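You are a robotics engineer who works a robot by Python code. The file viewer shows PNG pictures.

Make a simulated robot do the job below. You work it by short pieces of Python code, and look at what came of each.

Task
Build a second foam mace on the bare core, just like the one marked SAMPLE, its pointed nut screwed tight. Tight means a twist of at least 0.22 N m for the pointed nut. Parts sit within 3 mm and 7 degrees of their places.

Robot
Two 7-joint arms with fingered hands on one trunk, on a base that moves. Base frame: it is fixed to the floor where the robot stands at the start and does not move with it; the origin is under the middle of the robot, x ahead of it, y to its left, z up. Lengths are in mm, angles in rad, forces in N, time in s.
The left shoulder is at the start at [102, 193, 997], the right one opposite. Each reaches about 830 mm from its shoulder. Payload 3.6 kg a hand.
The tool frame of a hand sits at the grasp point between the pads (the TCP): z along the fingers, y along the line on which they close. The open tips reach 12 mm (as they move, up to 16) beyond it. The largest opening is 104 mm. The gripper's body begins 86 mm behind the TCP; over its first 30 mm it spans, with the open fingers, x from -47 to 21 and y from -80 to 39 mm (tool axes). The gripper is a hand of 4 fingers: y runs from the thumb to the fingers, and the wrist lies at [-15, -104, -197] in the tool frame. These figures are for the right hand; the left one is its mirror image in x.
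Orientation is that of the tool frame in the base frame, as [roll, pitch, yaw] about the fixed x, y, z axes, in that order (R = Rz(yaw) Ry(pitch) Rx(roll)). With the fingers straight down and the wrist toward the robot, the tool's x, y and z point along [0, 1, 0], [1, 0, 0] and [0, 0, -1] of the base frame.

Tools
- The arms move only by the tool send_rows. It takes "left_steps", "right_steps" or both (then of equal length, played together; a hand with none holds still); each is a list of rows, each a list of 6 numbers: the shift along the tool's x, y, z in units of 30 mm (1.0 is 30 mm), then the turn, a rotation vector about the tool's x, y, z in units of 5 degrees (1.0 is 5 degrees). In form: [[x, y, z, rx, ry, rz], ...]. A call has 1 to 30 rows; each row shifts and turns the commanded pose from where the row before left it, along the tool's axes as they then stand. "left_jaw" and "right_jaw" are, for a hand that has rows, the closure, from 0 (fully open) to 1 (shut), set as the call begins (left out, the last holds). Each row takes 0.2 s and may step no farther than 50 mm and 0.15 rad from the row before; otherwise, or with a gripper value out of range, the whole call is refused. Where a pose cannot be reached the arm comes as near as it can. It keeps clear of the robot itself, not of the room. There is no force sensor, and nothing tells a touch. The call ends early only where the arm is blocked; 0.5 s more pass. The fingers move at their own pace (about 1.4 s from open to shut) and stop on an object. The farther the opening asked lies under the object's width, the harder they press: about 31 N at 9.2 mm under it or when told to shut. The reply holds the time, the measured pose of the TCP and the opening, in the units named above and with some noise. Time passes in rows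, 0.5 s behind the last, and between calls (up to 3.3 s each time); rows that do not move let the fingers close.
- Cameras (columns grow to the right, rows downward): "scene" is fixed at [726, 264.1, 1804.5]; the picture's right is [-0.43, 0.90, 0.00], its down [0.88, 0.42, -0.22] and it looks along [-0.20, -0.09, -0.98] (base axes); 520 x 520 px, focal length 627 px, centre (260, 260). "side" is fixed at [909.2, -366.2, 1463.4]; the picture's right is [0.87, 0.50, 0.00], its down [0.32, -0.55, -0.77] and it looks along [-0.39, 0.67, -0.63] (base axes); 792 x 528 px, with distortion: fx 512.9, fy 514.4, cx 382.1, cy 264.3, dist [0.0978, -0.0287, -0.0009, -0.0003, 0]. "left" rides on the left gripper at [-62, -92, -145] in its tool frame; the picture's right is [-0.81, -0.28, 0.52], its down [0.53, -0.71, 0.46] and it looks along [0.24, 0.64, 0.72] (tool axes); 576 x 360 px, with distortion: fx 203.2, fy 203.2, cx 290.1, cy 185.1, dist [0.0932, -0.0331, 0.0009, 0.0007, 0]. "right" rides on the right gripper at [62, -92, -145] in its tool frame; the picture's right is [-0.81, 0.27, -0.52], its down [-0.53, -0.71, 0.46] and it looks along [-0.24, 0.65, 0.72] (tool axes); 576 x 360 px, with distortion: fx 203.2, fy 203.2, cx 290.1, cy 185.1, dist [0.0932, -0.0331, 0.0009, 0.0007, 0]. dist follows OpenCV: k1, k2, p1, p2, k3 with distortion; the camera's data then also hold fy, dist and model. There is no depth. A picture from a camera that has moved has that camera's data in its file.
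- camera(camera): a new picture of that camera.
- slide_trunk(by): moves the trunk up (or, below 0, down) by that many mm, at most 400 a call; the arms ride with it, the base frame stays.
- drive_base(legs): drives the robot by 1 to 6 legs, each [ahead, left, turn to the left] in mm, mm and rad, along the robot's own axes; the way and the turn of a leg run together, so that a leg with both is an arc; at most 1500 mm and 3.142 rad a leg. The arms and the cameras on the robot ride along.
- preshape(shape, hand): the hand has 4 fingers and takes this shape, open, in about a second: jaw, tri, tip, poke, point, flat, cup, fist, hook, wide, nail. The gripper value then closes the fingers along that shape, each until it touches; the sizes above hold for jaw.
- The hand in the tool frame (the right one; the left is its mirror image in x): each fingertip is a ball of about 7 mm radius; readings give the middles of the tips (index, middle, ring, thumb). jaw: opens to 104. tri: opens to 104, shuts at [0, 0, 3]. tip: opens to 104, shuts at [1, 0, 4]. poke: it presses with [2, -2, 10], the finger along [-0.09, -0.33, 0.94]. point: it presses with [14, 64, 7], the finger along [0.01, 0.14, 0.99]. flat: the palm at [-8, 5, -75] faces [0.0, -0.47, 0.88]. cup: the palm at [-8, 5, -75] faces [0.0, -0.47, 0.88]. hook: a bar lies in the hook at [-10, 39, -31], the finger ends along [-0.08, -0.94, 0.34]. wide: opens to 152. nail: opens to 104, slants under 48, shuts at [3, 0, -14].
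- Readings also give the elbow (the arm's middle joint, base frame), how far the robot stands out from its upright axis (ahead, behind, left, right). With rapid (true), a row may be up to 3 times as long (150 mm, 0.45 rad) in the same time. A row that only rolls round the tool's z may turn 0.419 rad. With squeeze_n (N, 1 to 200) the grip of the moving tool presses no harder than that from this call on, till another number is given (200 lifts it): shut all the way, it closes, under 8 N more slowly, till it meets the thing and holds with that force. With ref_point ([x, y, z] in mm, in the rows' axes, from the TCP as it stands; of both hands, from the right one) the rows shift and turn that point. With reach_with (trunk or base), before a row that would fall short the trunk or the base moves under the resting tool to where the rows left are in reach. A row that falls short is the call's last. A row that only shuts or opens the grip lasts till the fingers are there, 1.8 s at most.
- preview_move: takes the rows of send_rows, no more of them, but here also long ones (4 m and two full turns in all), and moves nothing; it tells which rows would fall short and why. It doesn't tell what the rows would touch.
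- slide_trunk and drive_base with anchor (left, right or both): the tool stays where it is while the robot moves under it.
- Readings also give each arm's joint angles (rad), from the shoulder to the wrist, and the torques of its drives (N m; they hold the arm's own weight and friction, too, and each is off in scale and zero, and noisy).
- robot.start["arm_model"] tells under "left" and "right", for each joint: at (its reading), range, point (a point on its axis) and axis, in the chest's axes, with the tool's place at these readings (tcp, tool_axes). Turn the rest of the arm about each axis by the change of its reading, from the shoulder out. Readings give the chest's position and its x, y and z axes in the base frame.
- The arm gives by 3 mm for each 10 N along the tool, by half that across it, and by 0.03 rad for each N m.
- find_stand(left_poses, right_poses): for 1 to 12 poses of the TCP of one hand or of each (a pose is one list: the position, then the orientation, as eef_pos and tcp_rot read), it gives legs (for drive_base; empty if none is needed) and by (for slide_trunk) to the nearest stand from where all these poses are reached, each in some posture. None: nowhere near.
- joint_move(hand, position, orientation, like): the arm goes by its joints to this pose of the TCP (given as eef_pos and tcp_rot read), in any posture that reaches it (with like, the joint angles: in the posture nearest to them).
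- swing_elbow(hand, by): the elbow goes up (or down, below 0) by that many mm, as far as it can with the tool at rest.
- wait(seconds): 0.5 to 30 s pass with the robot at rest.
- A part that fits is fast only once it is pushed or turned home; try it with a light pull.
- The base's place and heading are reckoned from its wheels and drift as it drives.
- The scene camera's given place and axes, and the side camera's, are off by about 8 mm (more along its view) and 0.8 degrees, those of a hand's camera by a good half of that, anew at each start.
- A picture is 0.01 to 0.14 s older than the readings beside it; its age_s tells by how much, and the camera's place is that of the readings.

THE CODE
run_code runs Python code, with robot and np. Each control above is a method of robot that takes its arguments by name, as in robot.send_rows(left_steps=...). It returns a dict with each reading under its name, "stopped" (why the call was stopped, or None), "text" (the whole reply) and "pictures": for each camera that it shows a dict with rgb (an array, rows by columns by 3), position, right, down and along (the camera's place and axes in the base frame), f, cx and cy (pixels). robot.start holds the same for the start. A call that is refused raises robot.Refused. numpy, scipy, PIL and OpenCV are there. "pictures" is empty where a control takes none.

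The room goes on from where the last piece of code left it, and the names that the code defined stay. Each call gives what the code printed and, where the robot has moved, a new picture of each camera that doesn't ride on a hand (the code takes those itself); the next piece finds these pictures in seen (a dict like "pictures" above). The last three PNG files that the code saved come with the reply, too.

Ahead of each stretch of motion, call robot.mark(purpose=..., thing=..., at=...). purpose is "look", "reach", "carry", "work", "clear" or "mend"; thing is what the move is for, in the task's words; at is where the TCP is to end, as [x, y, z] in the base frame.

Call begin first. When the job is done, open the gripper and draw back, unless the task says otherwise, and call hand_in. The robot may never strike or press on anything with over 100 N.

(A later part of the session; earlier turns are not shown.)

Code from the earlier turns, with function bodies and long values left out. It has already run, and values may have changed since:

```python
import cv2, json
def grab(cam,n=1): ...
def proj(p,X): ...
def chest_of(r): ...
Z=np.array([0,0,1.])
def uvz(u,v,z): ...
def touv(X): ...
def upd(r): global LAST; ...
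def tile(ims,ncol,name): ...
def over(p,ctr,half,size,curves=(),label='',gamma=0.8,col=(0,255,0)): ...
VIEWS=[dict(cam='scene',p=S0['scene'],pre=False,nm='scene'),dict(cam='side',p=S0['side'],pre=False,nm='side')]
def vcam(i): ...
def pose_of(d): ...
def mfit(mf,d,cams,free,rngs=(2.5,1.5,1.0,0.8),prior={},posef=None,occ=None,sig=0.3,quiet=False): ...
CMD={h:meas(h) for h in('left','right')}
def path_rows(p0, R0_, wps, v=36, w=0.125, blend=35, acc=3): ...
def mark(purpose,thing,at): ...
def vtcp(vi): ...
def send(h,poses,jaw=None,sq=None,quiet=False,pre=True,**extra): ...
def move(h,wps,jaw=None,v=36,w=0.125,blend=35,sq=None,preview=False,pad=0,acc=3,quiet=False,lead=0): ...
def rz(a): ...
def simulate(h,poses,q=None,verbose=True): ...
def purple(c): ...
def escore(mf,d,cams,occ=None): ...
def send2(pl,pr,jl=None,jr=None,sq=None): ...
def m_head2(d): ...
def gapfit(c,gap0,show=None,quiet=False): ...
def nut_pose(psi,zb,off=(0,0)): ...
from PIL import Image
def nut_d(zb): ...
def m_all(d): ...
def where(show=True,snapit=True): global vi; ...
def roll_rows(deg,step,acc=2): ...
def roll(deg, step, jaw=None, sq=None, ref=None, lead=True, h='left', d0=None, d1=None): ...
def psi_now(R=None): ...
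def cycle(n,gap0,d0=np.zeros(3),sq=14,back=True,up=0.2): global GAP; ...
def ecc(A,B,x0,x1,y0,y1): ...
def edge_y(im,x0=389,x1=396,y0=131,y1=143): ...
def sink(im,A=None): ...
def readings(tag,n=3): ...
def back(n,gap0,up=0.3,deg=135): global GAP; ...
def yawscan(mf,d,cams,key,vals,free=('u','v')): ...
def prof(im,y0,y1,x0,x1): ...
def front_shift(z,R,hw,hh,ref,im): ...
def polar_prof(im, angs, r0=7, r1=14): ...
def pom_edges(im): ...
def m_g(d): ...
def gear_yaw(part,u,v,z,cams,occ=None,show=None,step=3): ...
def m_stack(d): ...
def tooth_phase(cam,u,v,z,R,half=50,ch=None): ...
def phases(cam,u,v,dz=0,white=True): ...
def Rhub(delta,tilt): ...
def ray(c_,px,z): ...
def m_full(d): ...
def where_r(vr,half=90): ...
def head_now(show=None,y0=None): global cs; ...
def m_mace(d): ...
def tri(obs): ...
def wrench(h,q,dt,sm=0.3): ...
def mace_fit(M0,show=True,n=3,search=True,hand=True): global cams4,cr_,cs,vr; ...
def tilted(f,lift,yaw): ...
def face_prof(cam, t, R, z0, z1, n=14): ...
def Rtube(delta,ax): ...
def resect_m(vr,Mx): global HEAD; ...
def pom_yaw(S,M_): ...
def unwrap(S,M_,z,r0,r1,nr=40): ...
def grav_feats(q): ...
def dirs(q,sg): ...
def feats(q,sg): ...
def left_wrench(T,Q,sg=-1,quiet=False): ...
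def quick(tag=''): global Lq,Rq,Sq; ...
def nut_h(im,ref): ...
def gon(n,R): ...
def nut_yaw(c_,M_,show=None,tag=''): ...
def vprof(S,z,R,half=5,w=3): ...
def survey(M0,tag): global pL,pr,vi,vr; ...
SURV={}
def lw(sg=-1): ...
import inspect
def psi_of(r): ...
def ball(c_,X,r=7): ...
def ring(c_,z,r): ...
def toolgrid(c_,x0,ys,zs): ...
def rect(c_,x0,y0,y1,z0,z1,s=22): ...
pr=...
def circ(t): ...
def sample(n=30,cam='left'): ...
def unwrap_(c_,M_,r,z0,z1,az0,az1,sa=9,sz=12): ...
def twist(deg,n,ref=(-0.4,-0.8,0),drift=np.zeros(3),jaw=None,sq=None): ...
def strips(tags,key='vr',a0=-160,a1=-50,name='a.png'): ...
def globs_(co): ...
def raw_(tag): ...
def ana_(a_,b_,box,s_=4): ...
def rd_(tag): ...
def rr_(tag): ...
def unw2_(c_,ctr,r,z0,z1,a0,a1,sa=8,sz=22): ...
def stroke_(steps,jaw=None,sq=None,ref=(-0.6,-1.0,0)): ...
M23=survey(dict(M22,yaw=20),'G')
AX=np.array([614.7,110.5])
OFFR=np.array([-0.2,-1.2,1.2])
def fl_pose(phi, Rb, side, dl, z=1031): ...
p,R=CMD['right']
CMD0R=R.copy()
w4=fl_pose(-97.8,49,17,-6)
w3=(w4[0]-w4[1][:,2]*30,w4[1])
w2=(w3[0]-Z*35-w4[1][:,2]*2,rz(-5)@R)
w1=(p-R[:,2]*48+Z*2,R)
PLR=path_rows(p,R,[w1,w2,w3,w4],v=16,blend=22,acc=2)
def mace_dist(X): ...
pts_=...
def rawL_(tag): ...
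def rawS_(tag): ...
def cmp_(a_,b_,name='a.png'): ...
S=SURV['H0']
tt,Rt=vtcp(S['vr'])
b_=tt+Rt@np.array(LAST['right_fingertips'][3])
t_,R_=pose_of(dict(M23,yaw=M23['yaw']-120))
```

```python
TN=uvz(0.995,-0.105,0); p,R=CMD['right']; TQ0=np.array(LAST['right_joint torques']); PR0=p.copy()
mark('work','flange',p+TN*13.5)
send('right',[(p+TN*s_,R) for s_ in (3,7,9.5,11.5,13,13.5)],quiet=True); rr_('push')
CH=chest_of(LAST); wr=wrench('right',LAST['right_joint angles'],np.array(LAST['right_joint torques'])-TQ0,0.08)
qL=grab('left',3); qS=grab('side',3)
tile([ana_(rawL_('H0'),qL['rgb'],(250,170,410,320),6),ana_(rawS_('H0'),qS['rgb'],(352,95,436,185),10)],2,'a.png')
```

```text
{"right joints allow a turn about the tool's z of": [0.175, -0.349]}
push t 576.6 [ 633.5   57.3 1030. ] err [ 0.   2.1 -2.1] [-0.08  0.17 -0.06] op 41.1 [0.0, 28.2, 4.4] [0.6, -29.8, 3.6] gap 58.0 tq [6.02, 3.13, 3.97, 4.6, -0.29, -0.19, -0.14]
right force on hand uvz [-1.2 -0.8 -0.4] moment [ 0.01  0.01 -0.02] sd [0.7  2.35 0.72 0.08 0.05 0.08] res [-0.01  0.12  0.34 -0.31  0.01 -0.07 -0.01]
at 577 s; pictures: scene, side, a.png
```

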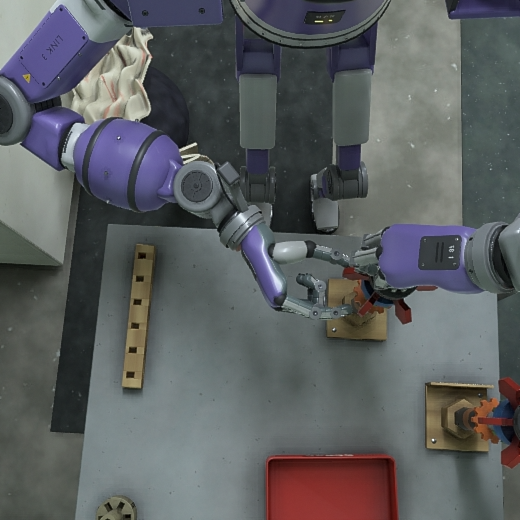

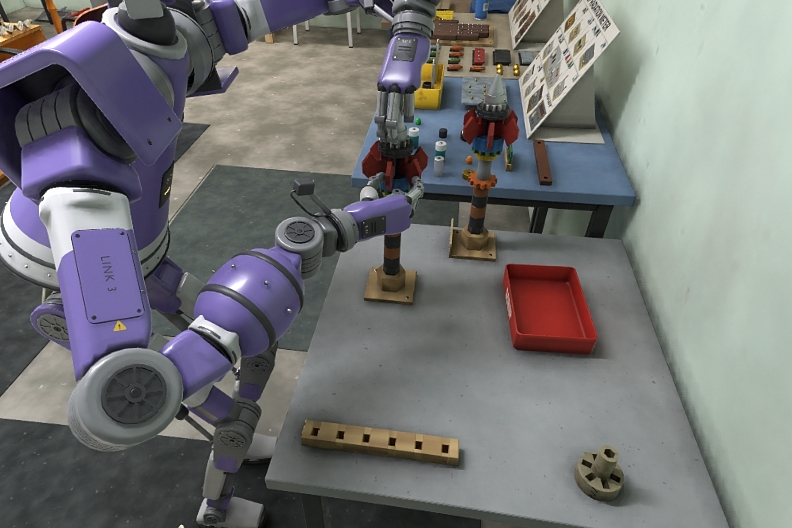

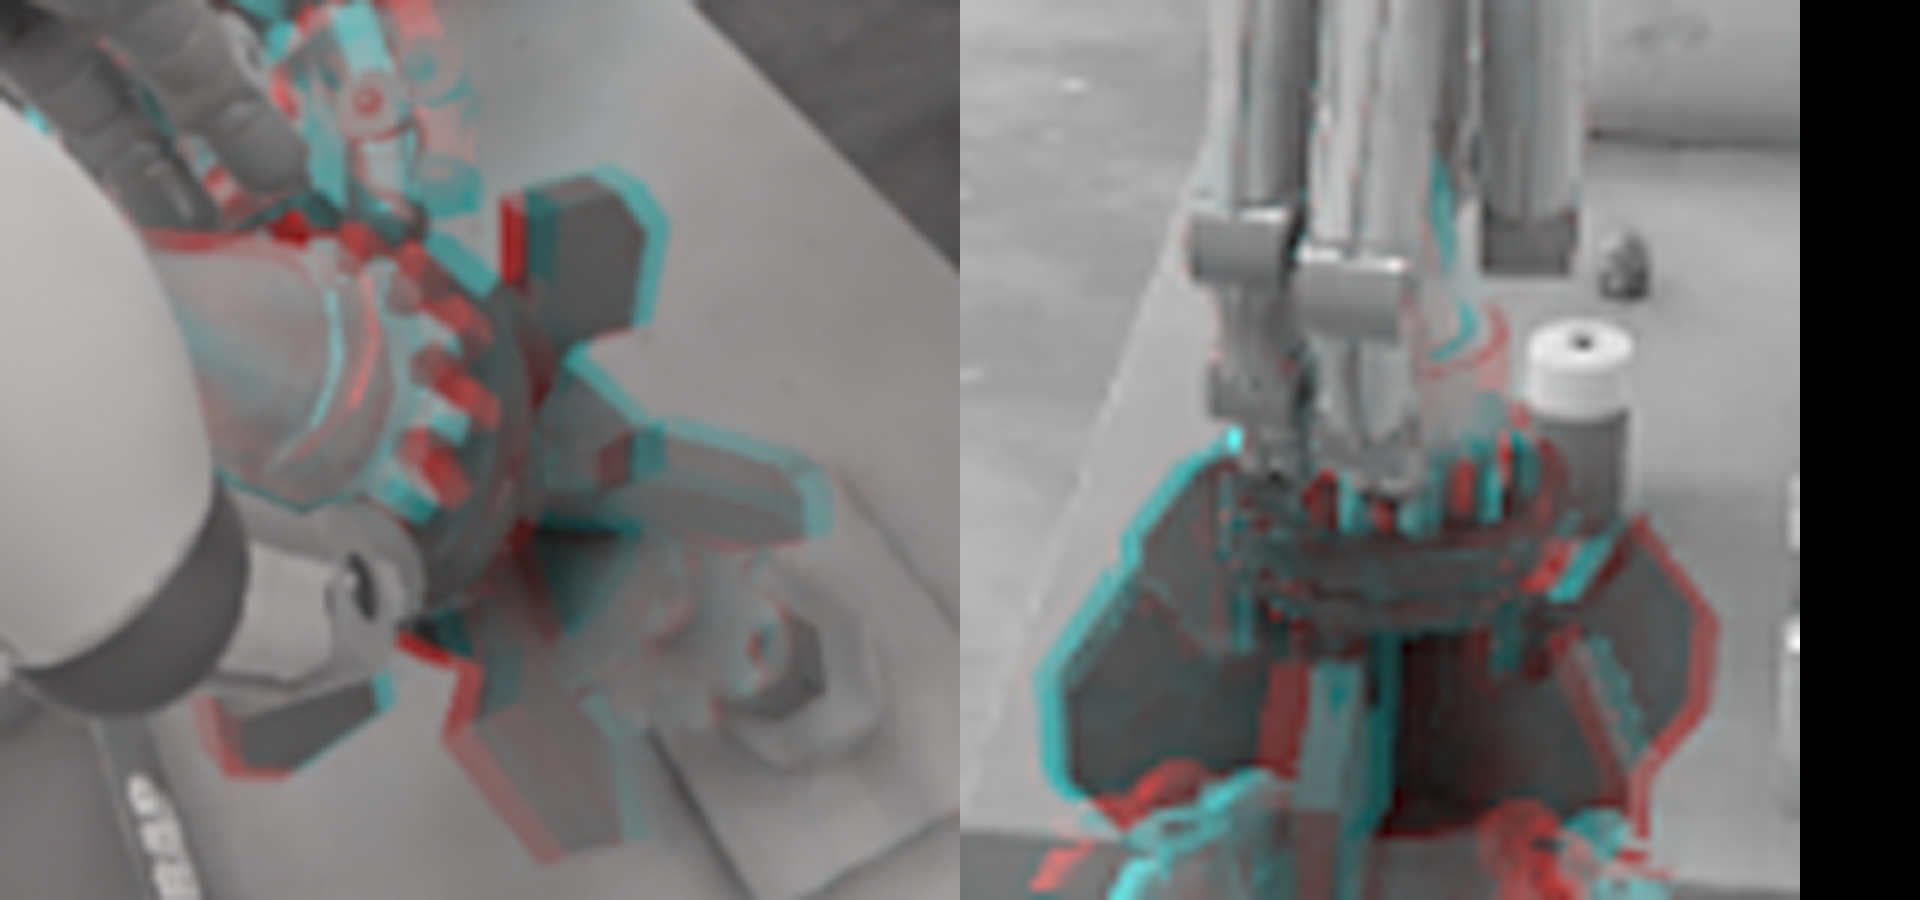

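```python
cL0=vcam(SURV['G']['vi']); mskL=VIEWS[SURV['G']['vi']]['p']['mask']; cS0=SURV['G']['side']
def quickfit(imL,imS,M0):
    cams_=[dict(cL0,rgb=np.asarray(imL,np.float32),mask=mskL)]; cs_=dict(cS0,rgb=np.asarray(imS,np.float32)); cs_['mask']=purple(cs_); cams_.append(cs_); best=[]
    for du in (-2,0,2,4):
        for dy in(-3,0,3,6):
            d_=mfit(m_head2,dict(M0,u=M0['u']+du,yaw=M0['yaw']+dy),cams_,['u','v','yaw'],rngs=(3,1.5),quiet=True); best.append((escore(m_head2,d_,cams_).sum(),d_))
    d_=max(best,key=lambda x:x[0])[1]
    return mfit(m_head2,d_,cams_,['u','v','tu','tv','yaw'],rngs=(1.5,1.0,0.8),prior=dict(tu=0.5,tv=0.5))
def topview(imL,M_,z=32.8,half=30,s=10):
    c_=dict(cL0,rgb=imL); t,R=pose_of(dict(M_,yaw=0))
    xx,yy=np.meshgrid(np.arange(-half,half,1/s),np.arange(half,-half,-1/s)); P=t+np.c_[xx.ravel(),yy.ravel(),np.full(xx.size,z)]@R.T; uv=proj(c_,P).astype(np.float32)
    return cv2.remap(np.asarray(imL,np.float32),uv[:,0].reshape(xx.shape),uv[:,1].reshape(xx.shape),cv2.INTER_CUBIC)
def polarL(imL,M_,z,r0,r1,a0=60,a1=230,sa=9,sr=22):
    t,R=pose_of(dict(M_,yaw=0)); aa,rr=np.meshgrid(np.arange(a0,a1,1/sa),np.arange(r1,r0,-1/sr))
    P=t+np.c_[rr.ravel()*np.cos(np.radians(aa.ravel())),rr.ravel()*np.sin(np.radians(aa.ravel())),np.full(aa.size,z)]@R.T; uv=proj(cL0,P).astype(np.float32)
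    return cv2.remap(np.asarray(imL,np.float32),uv[:,0].reshape(aa.shape),uv[:,1].reshape(aa.shape),cv2.INTER_CUBIC)
def nutstrip(items,name='a.png'):
    out=[]
    for lab,imL,M_ in items:
        im=np.vstack([polarL(imL,M_,32.8,14,20),polarL(imL,M_,17.9,18,26,sr=14)]); im=np.clip((im-50)*1.6,0,255).astype(np.uint8).copy()
        for a_ in range(60,230,30): cv2.line(im,((a_-60)*9,0),((a_-60)*9,im.shape[0]),(255,255,0),1); cv2.putText(im,str(a_),((a_-60)*9+3,im.shape[0]-5),cv2.FONT_HERSHEY_SIMPLEX,0.5,(255,255,0),1)
        cv2.putText(im,'%s hub %.1f'%(lab,M_['yaw']),(5,20),cv2.FONT_HERSHEY_SIMPLEX,0.7,(255,0,0),2); out.append(im)
    tile(out,1,name)
qL=grab('left',6); qS=grab('side',4)
Q0=quickfit(rawL_('H0'),rawS_('H0'),M23); Q1=quickfit(qL['rgb'],qS['rgb'],M23)
QS=[('before',rawL_('H0'),Q0),('push1',qL['rgb'],Q1)]; nutstrip(QS)
```

```text
u=614.20(0.04) v=109.84(0.04) tu=0.62(0.07) tv=-0.37(0.07) yaw=21.75(0.04) n [332, 467] cost 0.78
u=619.36(0.04) v=109.04(0.04) tu=0.86(0.08) tv=0.67(0.07) yaw=22.03(0.04) n [352, 463] cost 0.77
at 577 s; pictures: a.png
```

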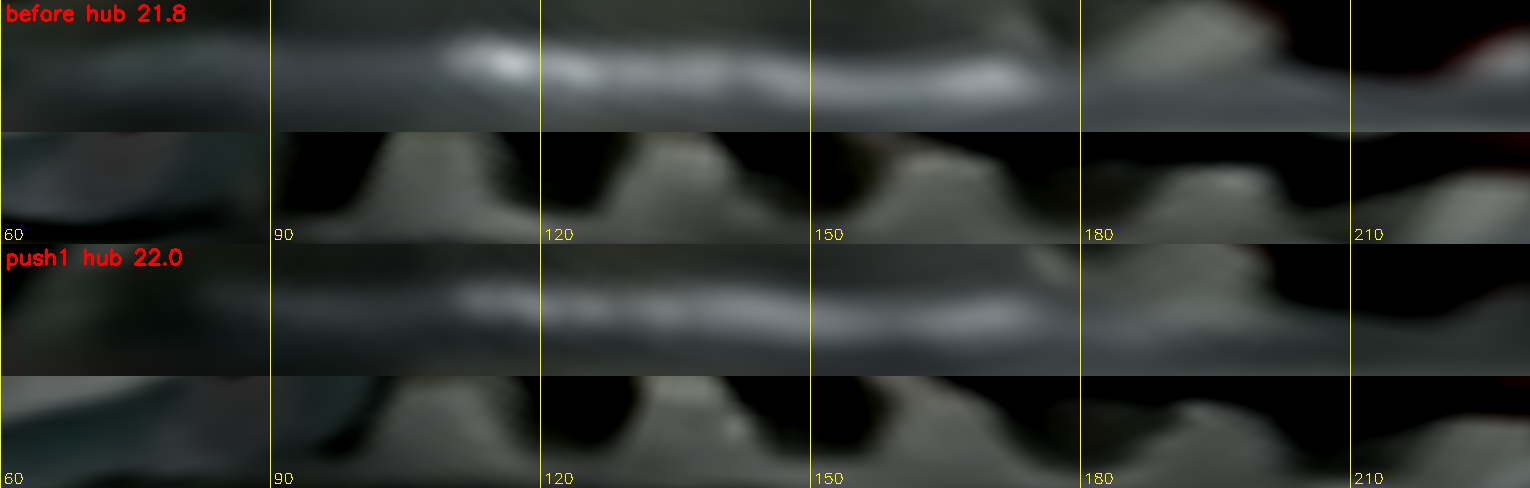

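```python
p,R=CMD['right']
mark('work','flange',p+TN*5)
send('right',[(p+TN*s_,R) for s_ in (1.2,2.8,4.2,5)],quiet=True); rr_('push')
wr=wrench('right',LAST['right_joint angles'],np.array(LAST['right_joint torques'])-TQ0,0.08); w=lw()
qL=grab('left',4); qS=grab('side',3)
Q2=quickfit(qL['rgb'],qS['rgb'],dict(Q1,u=Q1['u']+1)); QS.append(('push2',qL['rgb'],Q2)); nutstrip(QS)
```

```text
{"right joints allow a turn about the tool's z of": [0.175, -0.349]}
push t 577.9 [ 637.7   56.1 1032.7] err [-0.7  1.4  0.6] [-0.08  0.17 -0.06] op 43.2 [0.0, 28.2, 4.4] [0.1, -31.3, 3.4] gap 59.5 tq [6.71, 3.39, 4.68, 4.45, -0.3, 0.35, -0.13]
right force on hand uvz [-3.3 -0.  -1.2] moment [0.03 0.02 0.  ] sd [0.7  2.32 0.72 0.08 0.05 0.08] res [ 0.07  0.05  0.17  0.15  0.06  0.01 -0.03]
  tips [-8.9, 31.5, 3.7] [9.0, 29.9, 2.2] [-0.1, -31.9, 1.7] force tool [-0.2  0.1 -0.5] Mz 0.008 +- 0.054 dt [-0.07  0.26 -0.25  0.02 -0.08  0.   -0.03]
u=621.99(0.04) v=109.12(0.04) tu=0.86(0.08) tv=1.20(0.07) yaw=22.06(0.04) n [359, 452] cost 0.74
at 578 s; pictures: scene, side, a.png
```

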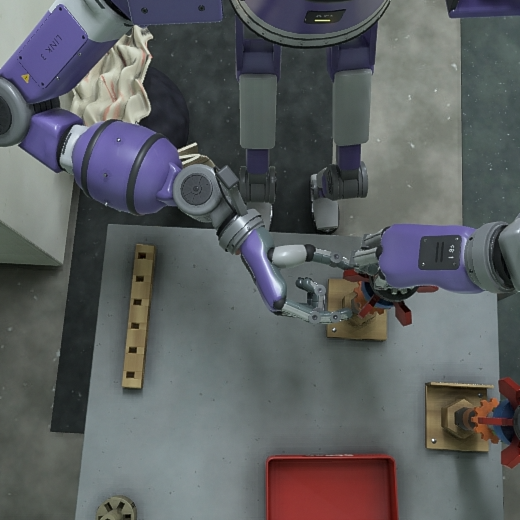

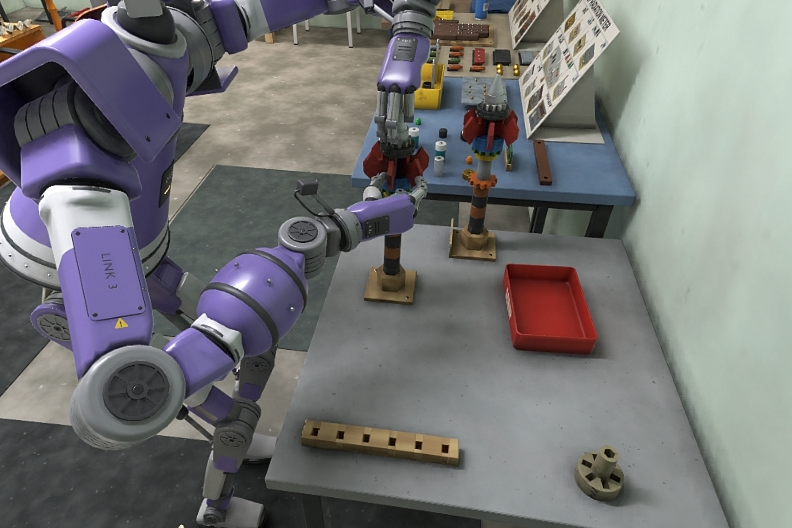

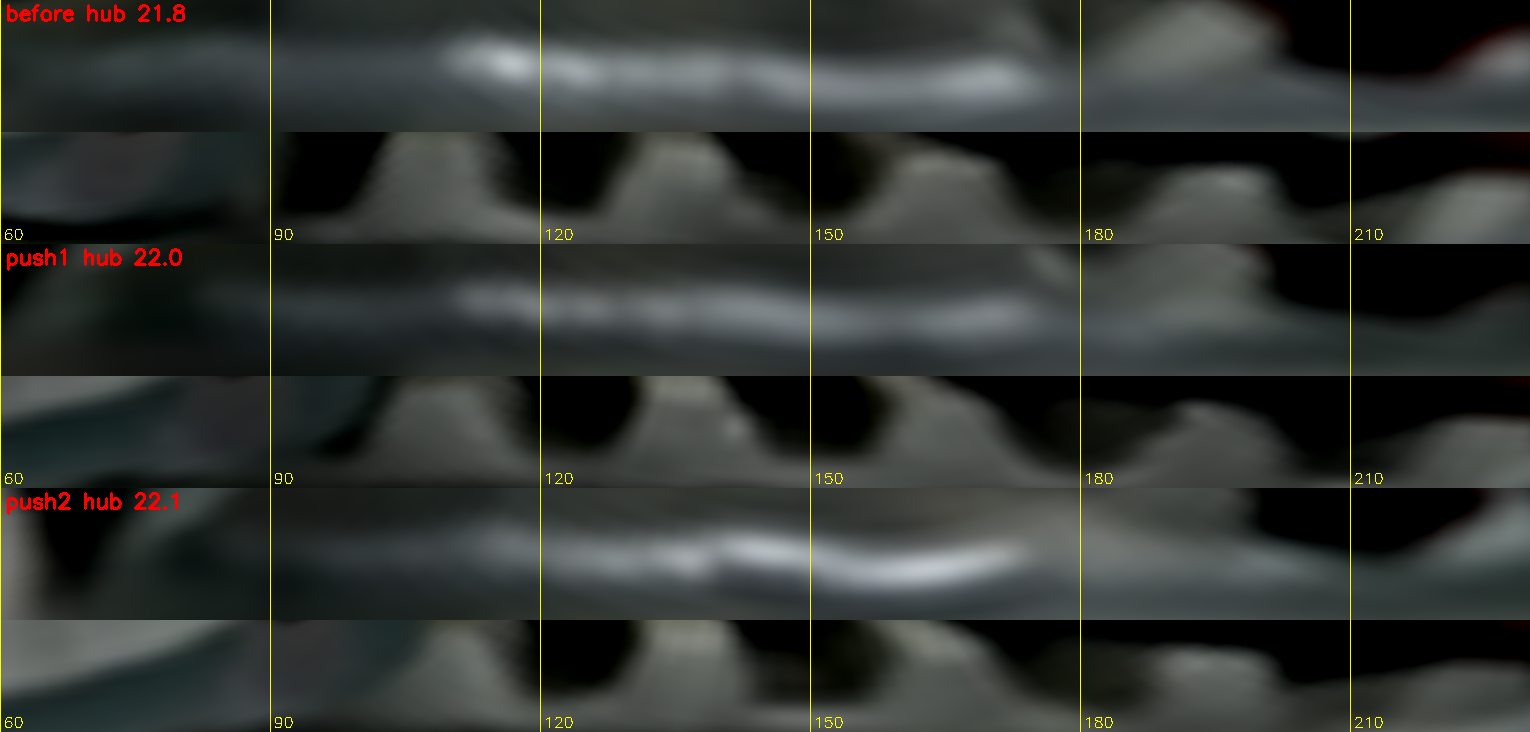

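```python
p,R=CMD['right']
mark('work','flange',p+TN*3.5)
send('right',[(p+TN*s_,R) for s_ in (1.0,2.4,3.5)],quiet=True); rr_('push')
wr=wrench('right',LAST['right_joint angles'],np.array(LAST['right_joint torques'])-TQ0,0.08)
qL=grab('left',4); qS=grab('side',3)
Q3=quickfit(qL['rgb'],qS['rgb'],dict(Q2,u=Q2['u'])); QS.append(('push3',qL['rgb'],Q3)); nutstrip(QS)
```

```text
{"right joints allow a turn about the tool's z of": [0.175, -0.349]}
push t 579.0 [ 639.9   55.6 1032.4] err [-2.   1.2  0.3] [-0.16  0.2   0.05] op 42.9 [0.0, 28.2, 4.4] [0.1, -31.3, 3.4] gap 59.5 tq [6.95, 3.88, 5.55, 3.31, -0.33, 0.81, -0.05]
right force on hand uvz [-5.4  1.1 -1.3] moment [ 0.01  0.01 -0.01] sd [0.7  2.31 0.72 0.08 0.05 0.08] res [-0.07  0.04  0.31 -0.13  0.02 -0.04 -0.01]
u=622.72(0.04) v=109.39(0.04) tu=0.74(0.08) tv=1.17(0.07) yaw=22.09(0.04) n [345, 442] cost 0.78
at 579 s; pictures: scene, side, a.png
```

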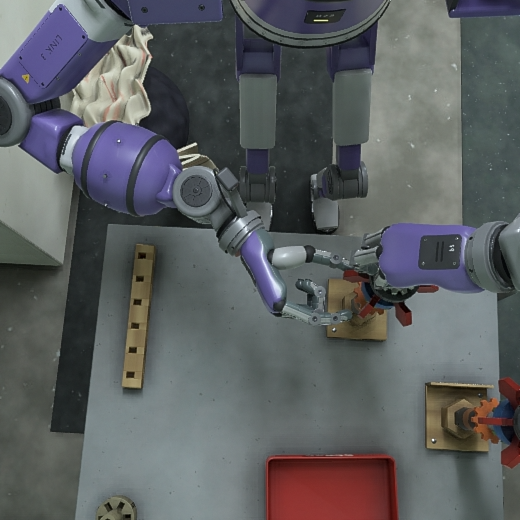

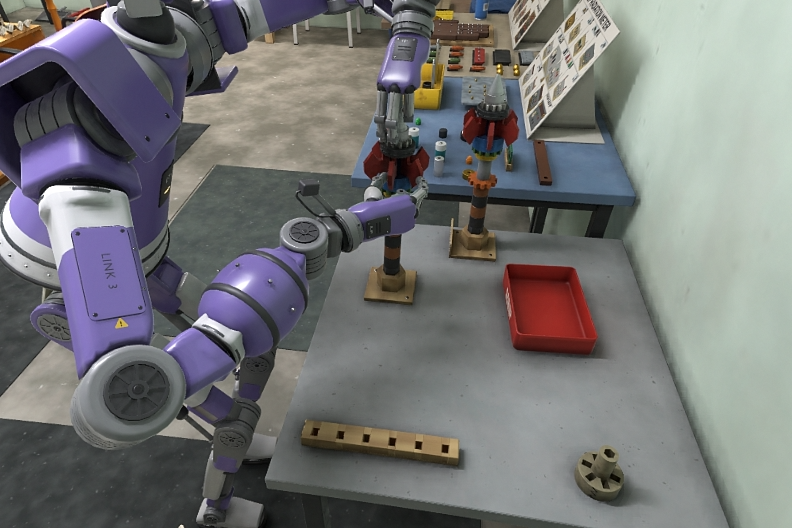

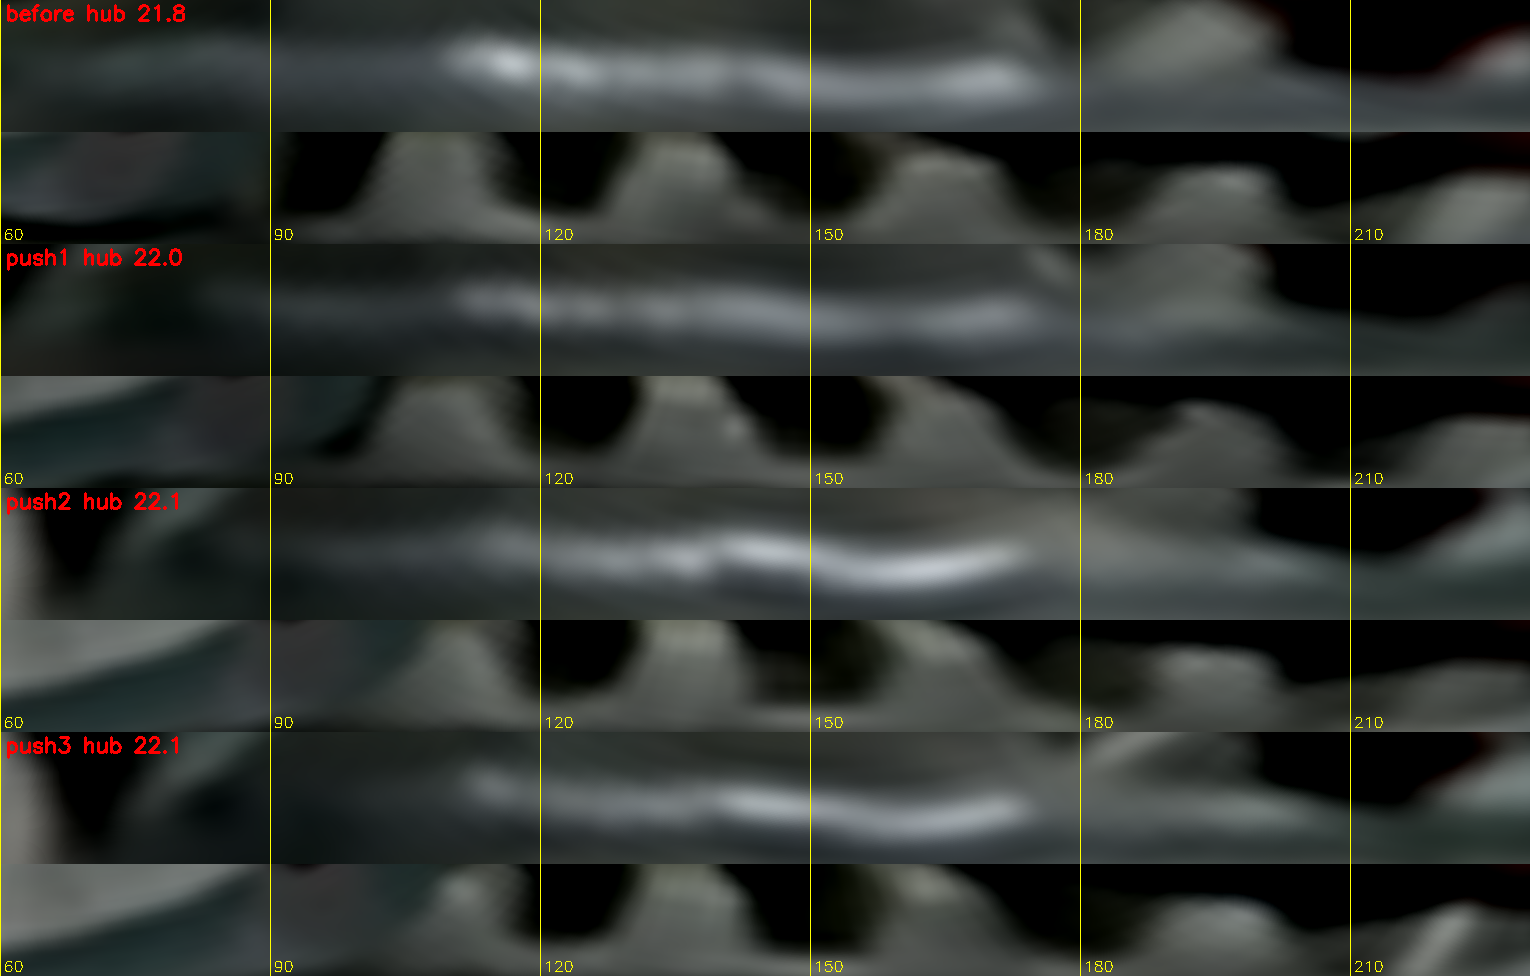

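```python
ims=[]
for tag in ['rest','F2','G0','G','H0']:
    S=SURV[tag]; c_=vcam(S['vr']); im=unw2_(c_,(614.8,111.2),17.5,782,808,-155,-80); g=im.mean(2); im=(255*np.clip((g-12)/70,0,1)**0.8).astype(np.uint8)[...,None].repeat(3,2).copy()
    for a_ in (-150,-120,-90): cv2.line(im,((a_+155)*8,0),((a_+155)*8,25),(255,255,0),1)
    cv2.putText(im,'%s hub %.1f'%(tag,S['M']['yaw']),(5,50),cv2.FONT_HERSHEY_SIMPLEX,0.7,(255,0,0),2); ims.append(im)
tile(ims,3,'a.png')
ims=[]
for tag in ['F2','G']:
    S=SURV[tag]; ims.append(over(S['side'],proj(S['side'],uvz(615,111.3,795))[0],20,600,[],gamma=0.5,label=tag))
ims.append(cv2.resize(ana_(rawS_('F2'),rawS_('G'),(372,250,412,290),15),(600,600)))
tile(ims,3,'b.png')
```

```text
at 579 s; pictures: a.png, b.png
```

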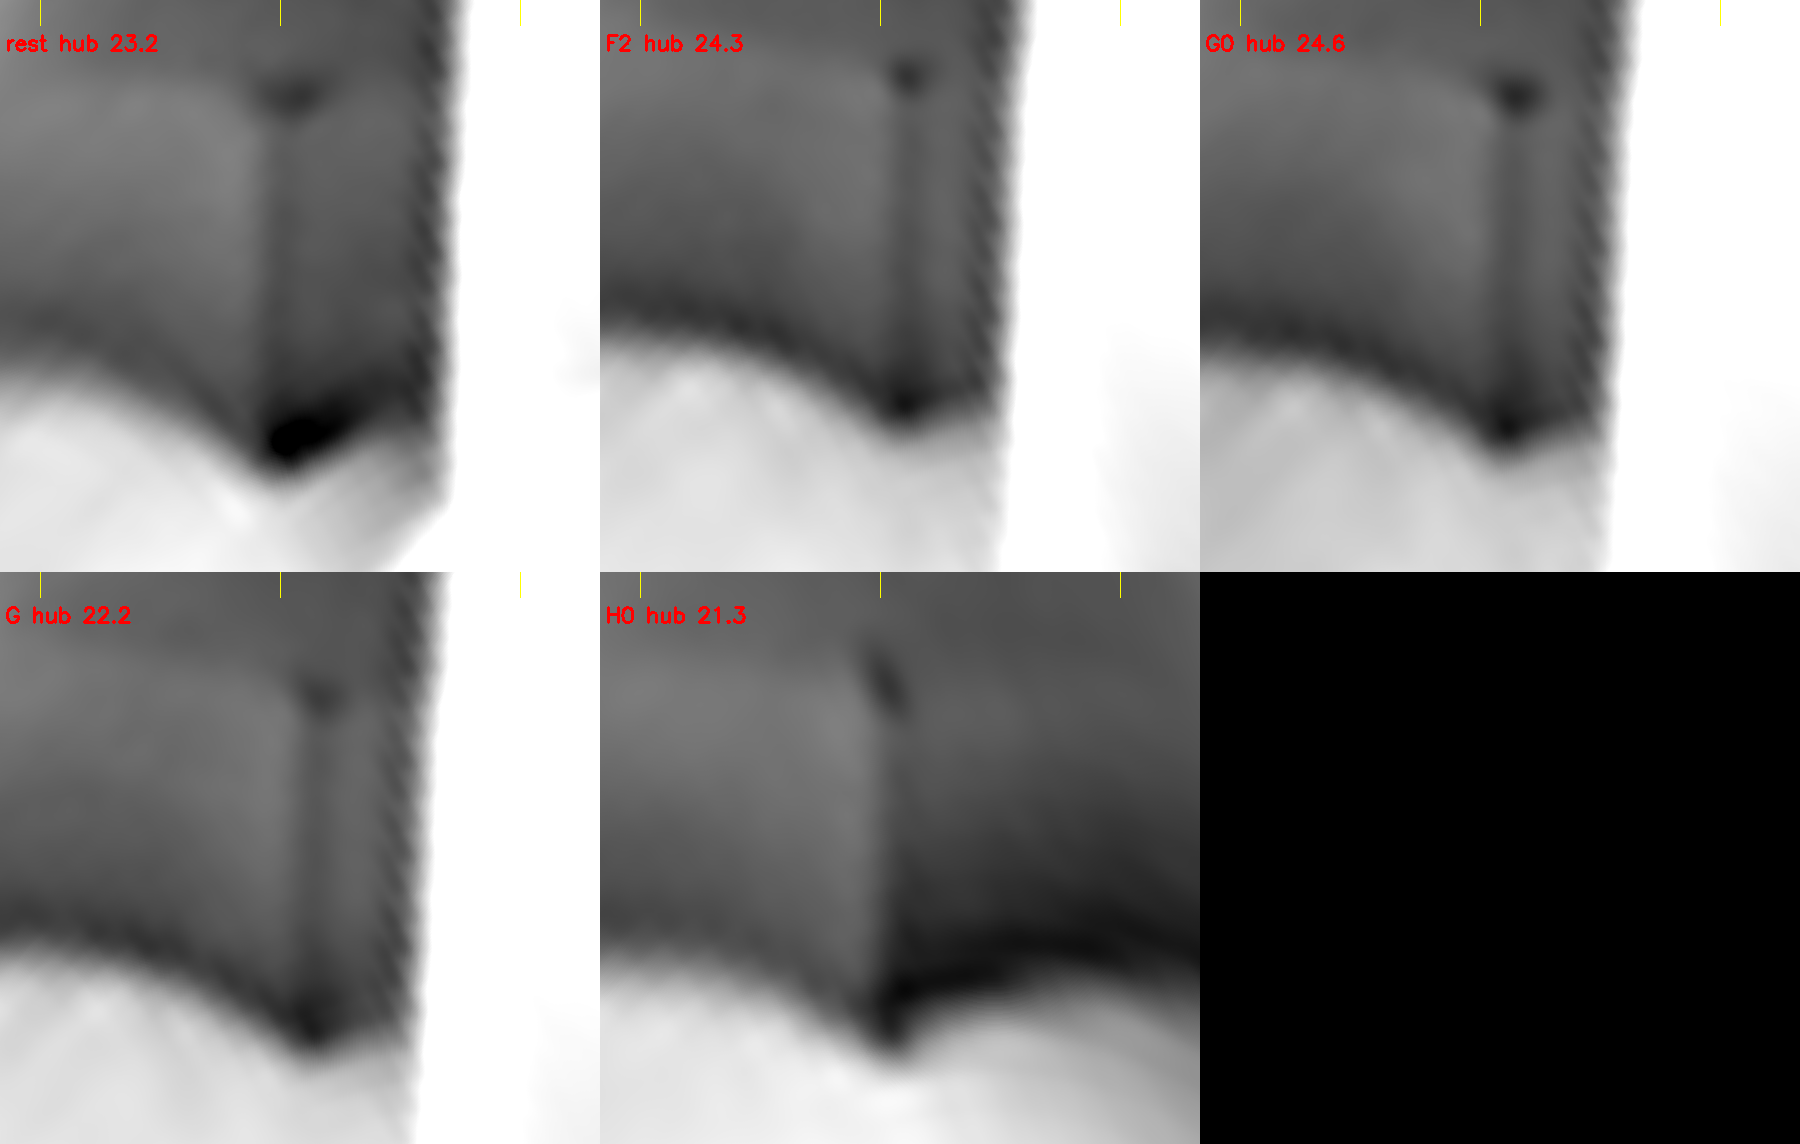

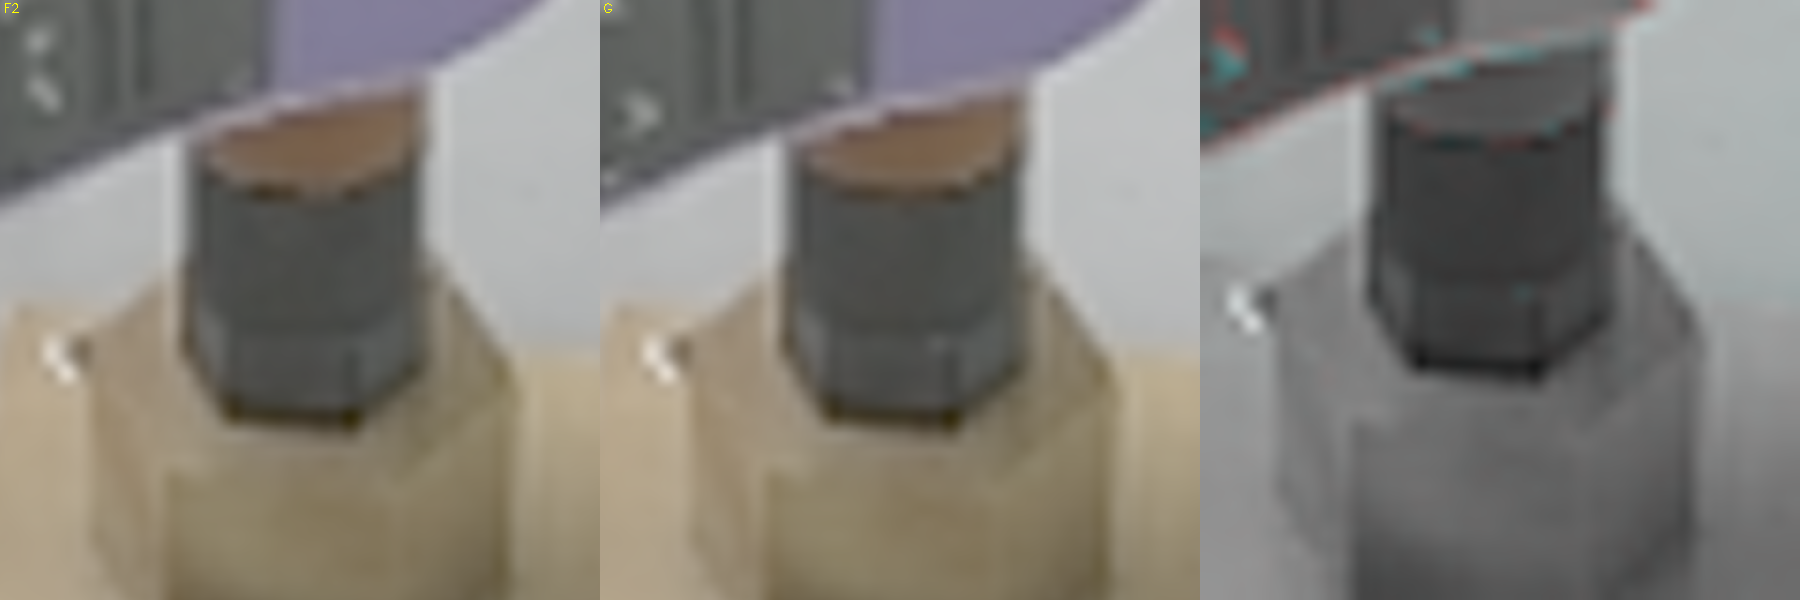

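```python
def push_(mm,lab,M0):
    global qL,qS
    p,R=CMD['right']; mark('work','flange',p+TN*mm)
    send('right',[(p+TN*mm*s_,R) for s_ in (0.28,0.68,1.0)],quiet=True); rr_(lab)
    wr=wrench('right',LAST['right_joint angles'],np.array(LAST['right_joint torques'])-TQ0,0.08)
    qL=grab('left',3); qS=grab('side',2); return wr
wr=push_(4,'push4',Q3)
Q4=quickfit(qL['rgb'],qS['rgb'],dict(Q3)); QS.append(('push4',qL['rgb'],Q4)); nutstrip([QS[0]]+QS[-2:])
```

```text
{"right joints allow a turn about the tool's z of": [0.175, -0.349]}
push4 t 580.1 [ 641.9   56.2 1031.2] err [-4.   2.3 -0.9] [-0.11  0.23  0.34] op 43.3 [0.0, 28.2, 4.4] [0.6, -32.4, 2.6] gap 60.6 tq [7.11, 4.19, 6.38, 0.99, -0.31, 1.75, -0.11]
right force on hand uvz [-11.3  -0.7   0.3] moment [ 0.03  0.04 -0.01] sd [0.69 2.3  0.73 0.08 0.05 0.08] res [-0.28 -0.05  0.53 -0.18 -0.01 -0.04 -0.03]
u=623.44(0.05) v=109.80(0.05) tu=0.74(0.08) tv=0.98(0.07) yaw=22.30(0.04) n [356, 444] cost 0.89
at 580 s; pictures: scene, side, a.png
```

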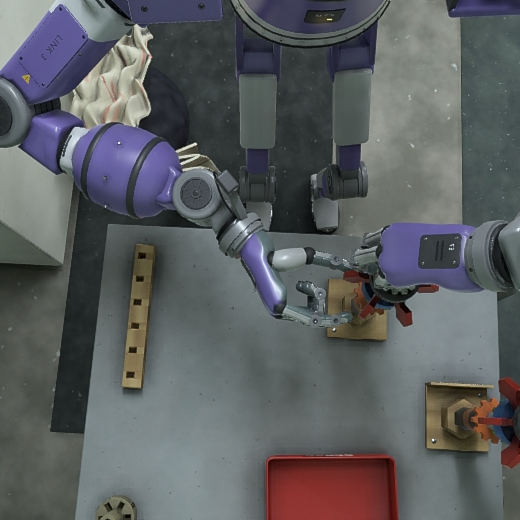

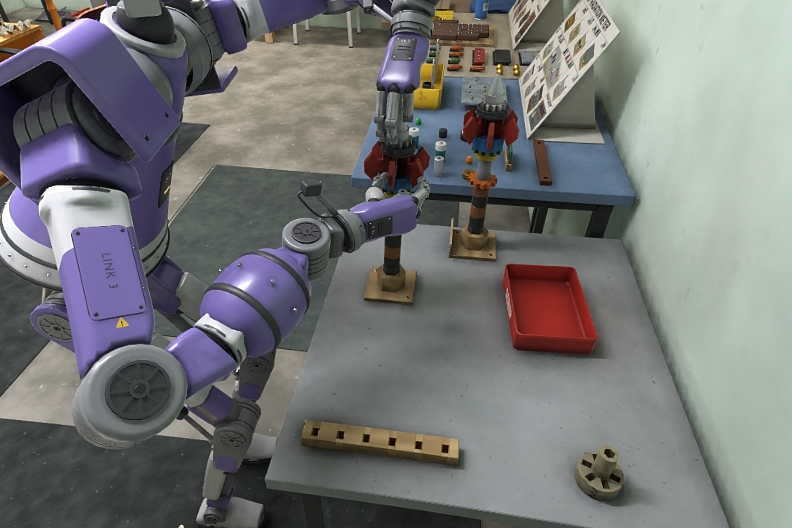

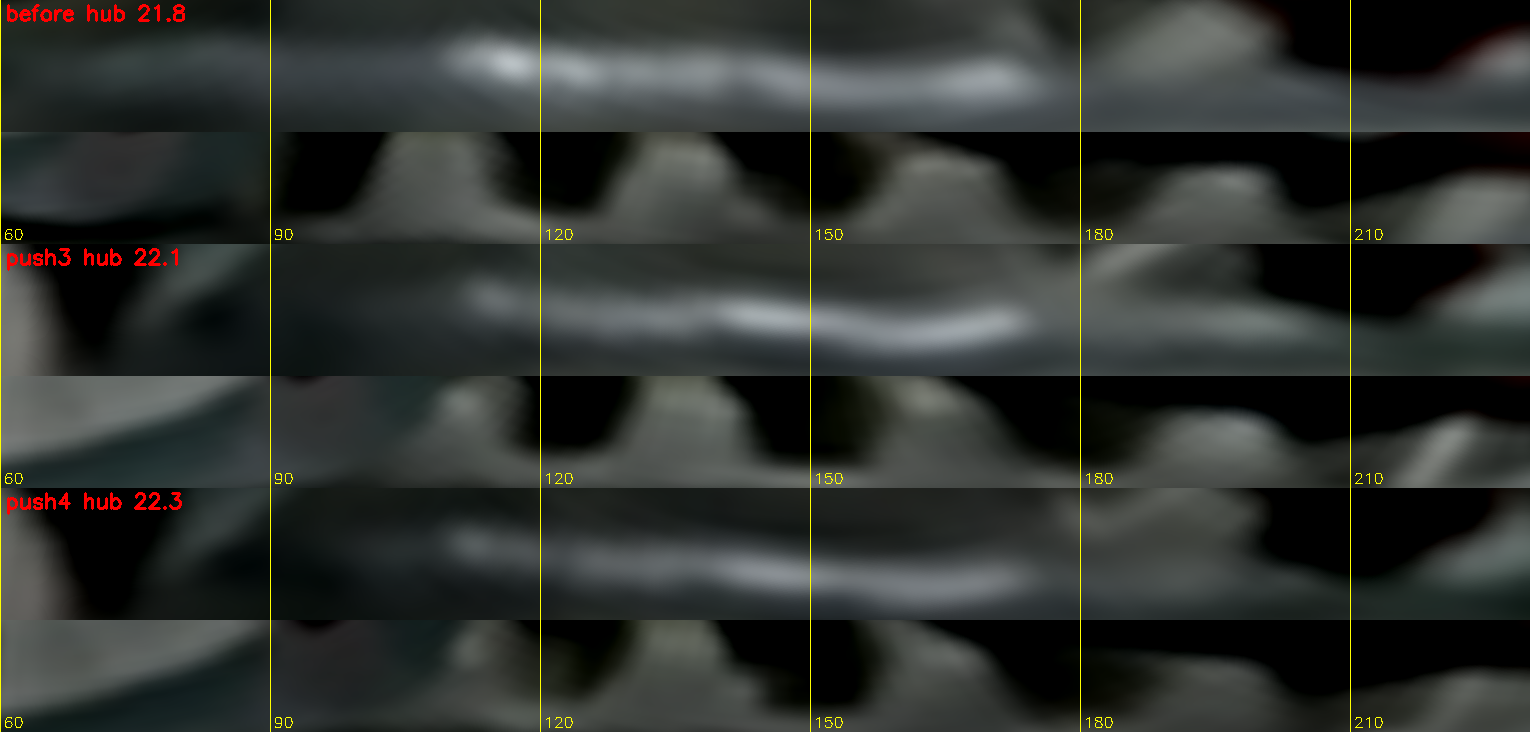

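```python
pR,RR=CMD['right']; pl0,Rl0=CMD['left']; dg=-35-psi_now(); wantL=uvz(624.4,111.4,1093.0)
fr=np.array([0.05,0.15,0.28,0.41,0.54,0.67,0.80,0.93,1.0]); fl=np.array([0.3,0.6,0.85,1,1,1,1,1,1]); fb=np.array([0.15,0.45,0.75,0.93,1,1,1,1,1])
PLl=[(pl0+(wantL-pl0)*a_,rz(dg*f_)@Rl0) for f_,a_ in zip(fr,fl)]; PLr=[(pR-TN*12.5*b_,RR) for b_ in fb]
mark('reach','pointed nut',wantL)
send2(PLl,PLr,None,None); rr_('eased'); wr=wrench('right',LAST['right_joint angles'],np.array(LAST['right_joint torques'])-TQ0,0.08); w=lw(1)
M25=survey(dict(M23,u=619.3,v=109.3,tv=0.5),'I0'); strips(['G','I0'],a0=-175,a1=-65,name='b.png')
```

```text
every row is in reach
left fingertips at the last pose, as now bent (base frame): [[561.0, 326.0, 1090.0], [564.0, 343.0, 1091.0], [532.0, 367.0, 1149.0], [502.0, 348.0, 1092.0]]
right fingertips at the last pose, as now bent (base frame): [[589.0, 306.0, 1031.0], [573.0, 248.0, 1022.0], [572.0, 240
None
left t=582.5 uvz [ 622.7  112.4 1093.8] err [-1.7  1.   0.8] [-0.16  0.07  0.31] open 48.5 tips [-8.9, 31.5, 3.7] [-0.1, -31.9, 1.7] 
   q [ 2.44  0.86 -1.66  2.23  1.47 -1.09  0.79] elbow [ 439.  453. 1280.] chest z 1201.3
right t=582.5 uvz [ 633.5   55.8 1031.4] err [ 0.1  0.6 -0.7] [-0.16  0.22 -0.12] open 39.2 tips [0.0, 28.2, 4.4] [-0.3, -25.6, 2.9] 
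   q [ 0.87  0.95 -0.99  2.33  2.6   0.43 -0.21] elbow [ 391. -396. 1015.] chest z 1201.3
eased t 582.5 [ 633.5   55.8 1031.4] err [ 0.1  0.6 -0.7] [-0.16  0.22 -0.12] op 39.2 [0.0, 28.2, 4.4] [-0.3, -25.6, 2.9] gap 53.8 tq [6.75, 4.27, 4.61, 4.16, -0.27, 0.06, -0.08]
right force on hand uvz [-1.1  2.4 -1.2] moment [ 0.01  0.   -0.04] sd [0.7  2.33 0.72 0.08 0.05 0.08] res [ 0.51  0.49  0.32 -0.52  0.08 -0.13 -0.01]
  tips [-8.9, 31.5, 3.7] [9.0, 29.9, 2.2] [-0.1, -31.9, 1.7] force tool [-0.6 -1.1 -0. ] Mz -0.170 +- 0.054 dt [ 0.21 -0.15  0.17 -0.16 -0.34 -0.07  0.11]
[405, 565, 561, 547, 417]
u=621.99(0.03) v=109.73(0.04) z=1064.24(0.03) tu=-0.00(0.02) tv=1.39(0.02) yaw=21.80(0.04) n [460, 674, 575] cost 0.92
pommel top [615.7 109.7 803.1]
right tips r,z [(np.float64(66.5), np.float64(-31.8)), (np.float64(50.0), np.float64(-33.6))]
orange 10.9 (0.01) green -2.2 (0.12) white -14.9 (0.21)
resect [-0.26  0.65  1.29  0.16 -0.23 -0.01] score 289 of 540
true tcp [ 632.06   56.03 1032.45] cmd [ 633.43   55.27 1032.12] meas [ 633.48   55.83 1031.4 ] dR true-cmd [-0.12  0.14 -0.17]
I0 corner at 25.4 (amp 0.009) best 22 [0.79, 0.74, 0.79, 0.79, 0.74, 0.75, 0.75, 0.75, 0.79, 0.79, 0.75, 0.8, 0.8, 0.8, 0.8] [ 0.1 -0.5 -0.2  0.2]
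resect [ 0.26  0.33 -2.01 -0.03  1.44 -0.41] score 236 of 432
true tcp [ 622.24  109.56 1095.25] cmd [ 624.4  111.4 1093. ] meas [ 622.7   112.36 1093.8 ] dR true-cmd [-0.29 -0.03  0.24]
nut bottom [ 622.4  109.7 1082.4] in tool [ 0.29  0.02 12.8 ] by reading [-2.28  1.27 11.36]
at 582 s; pictures: scene, side, a.png, b.png
```

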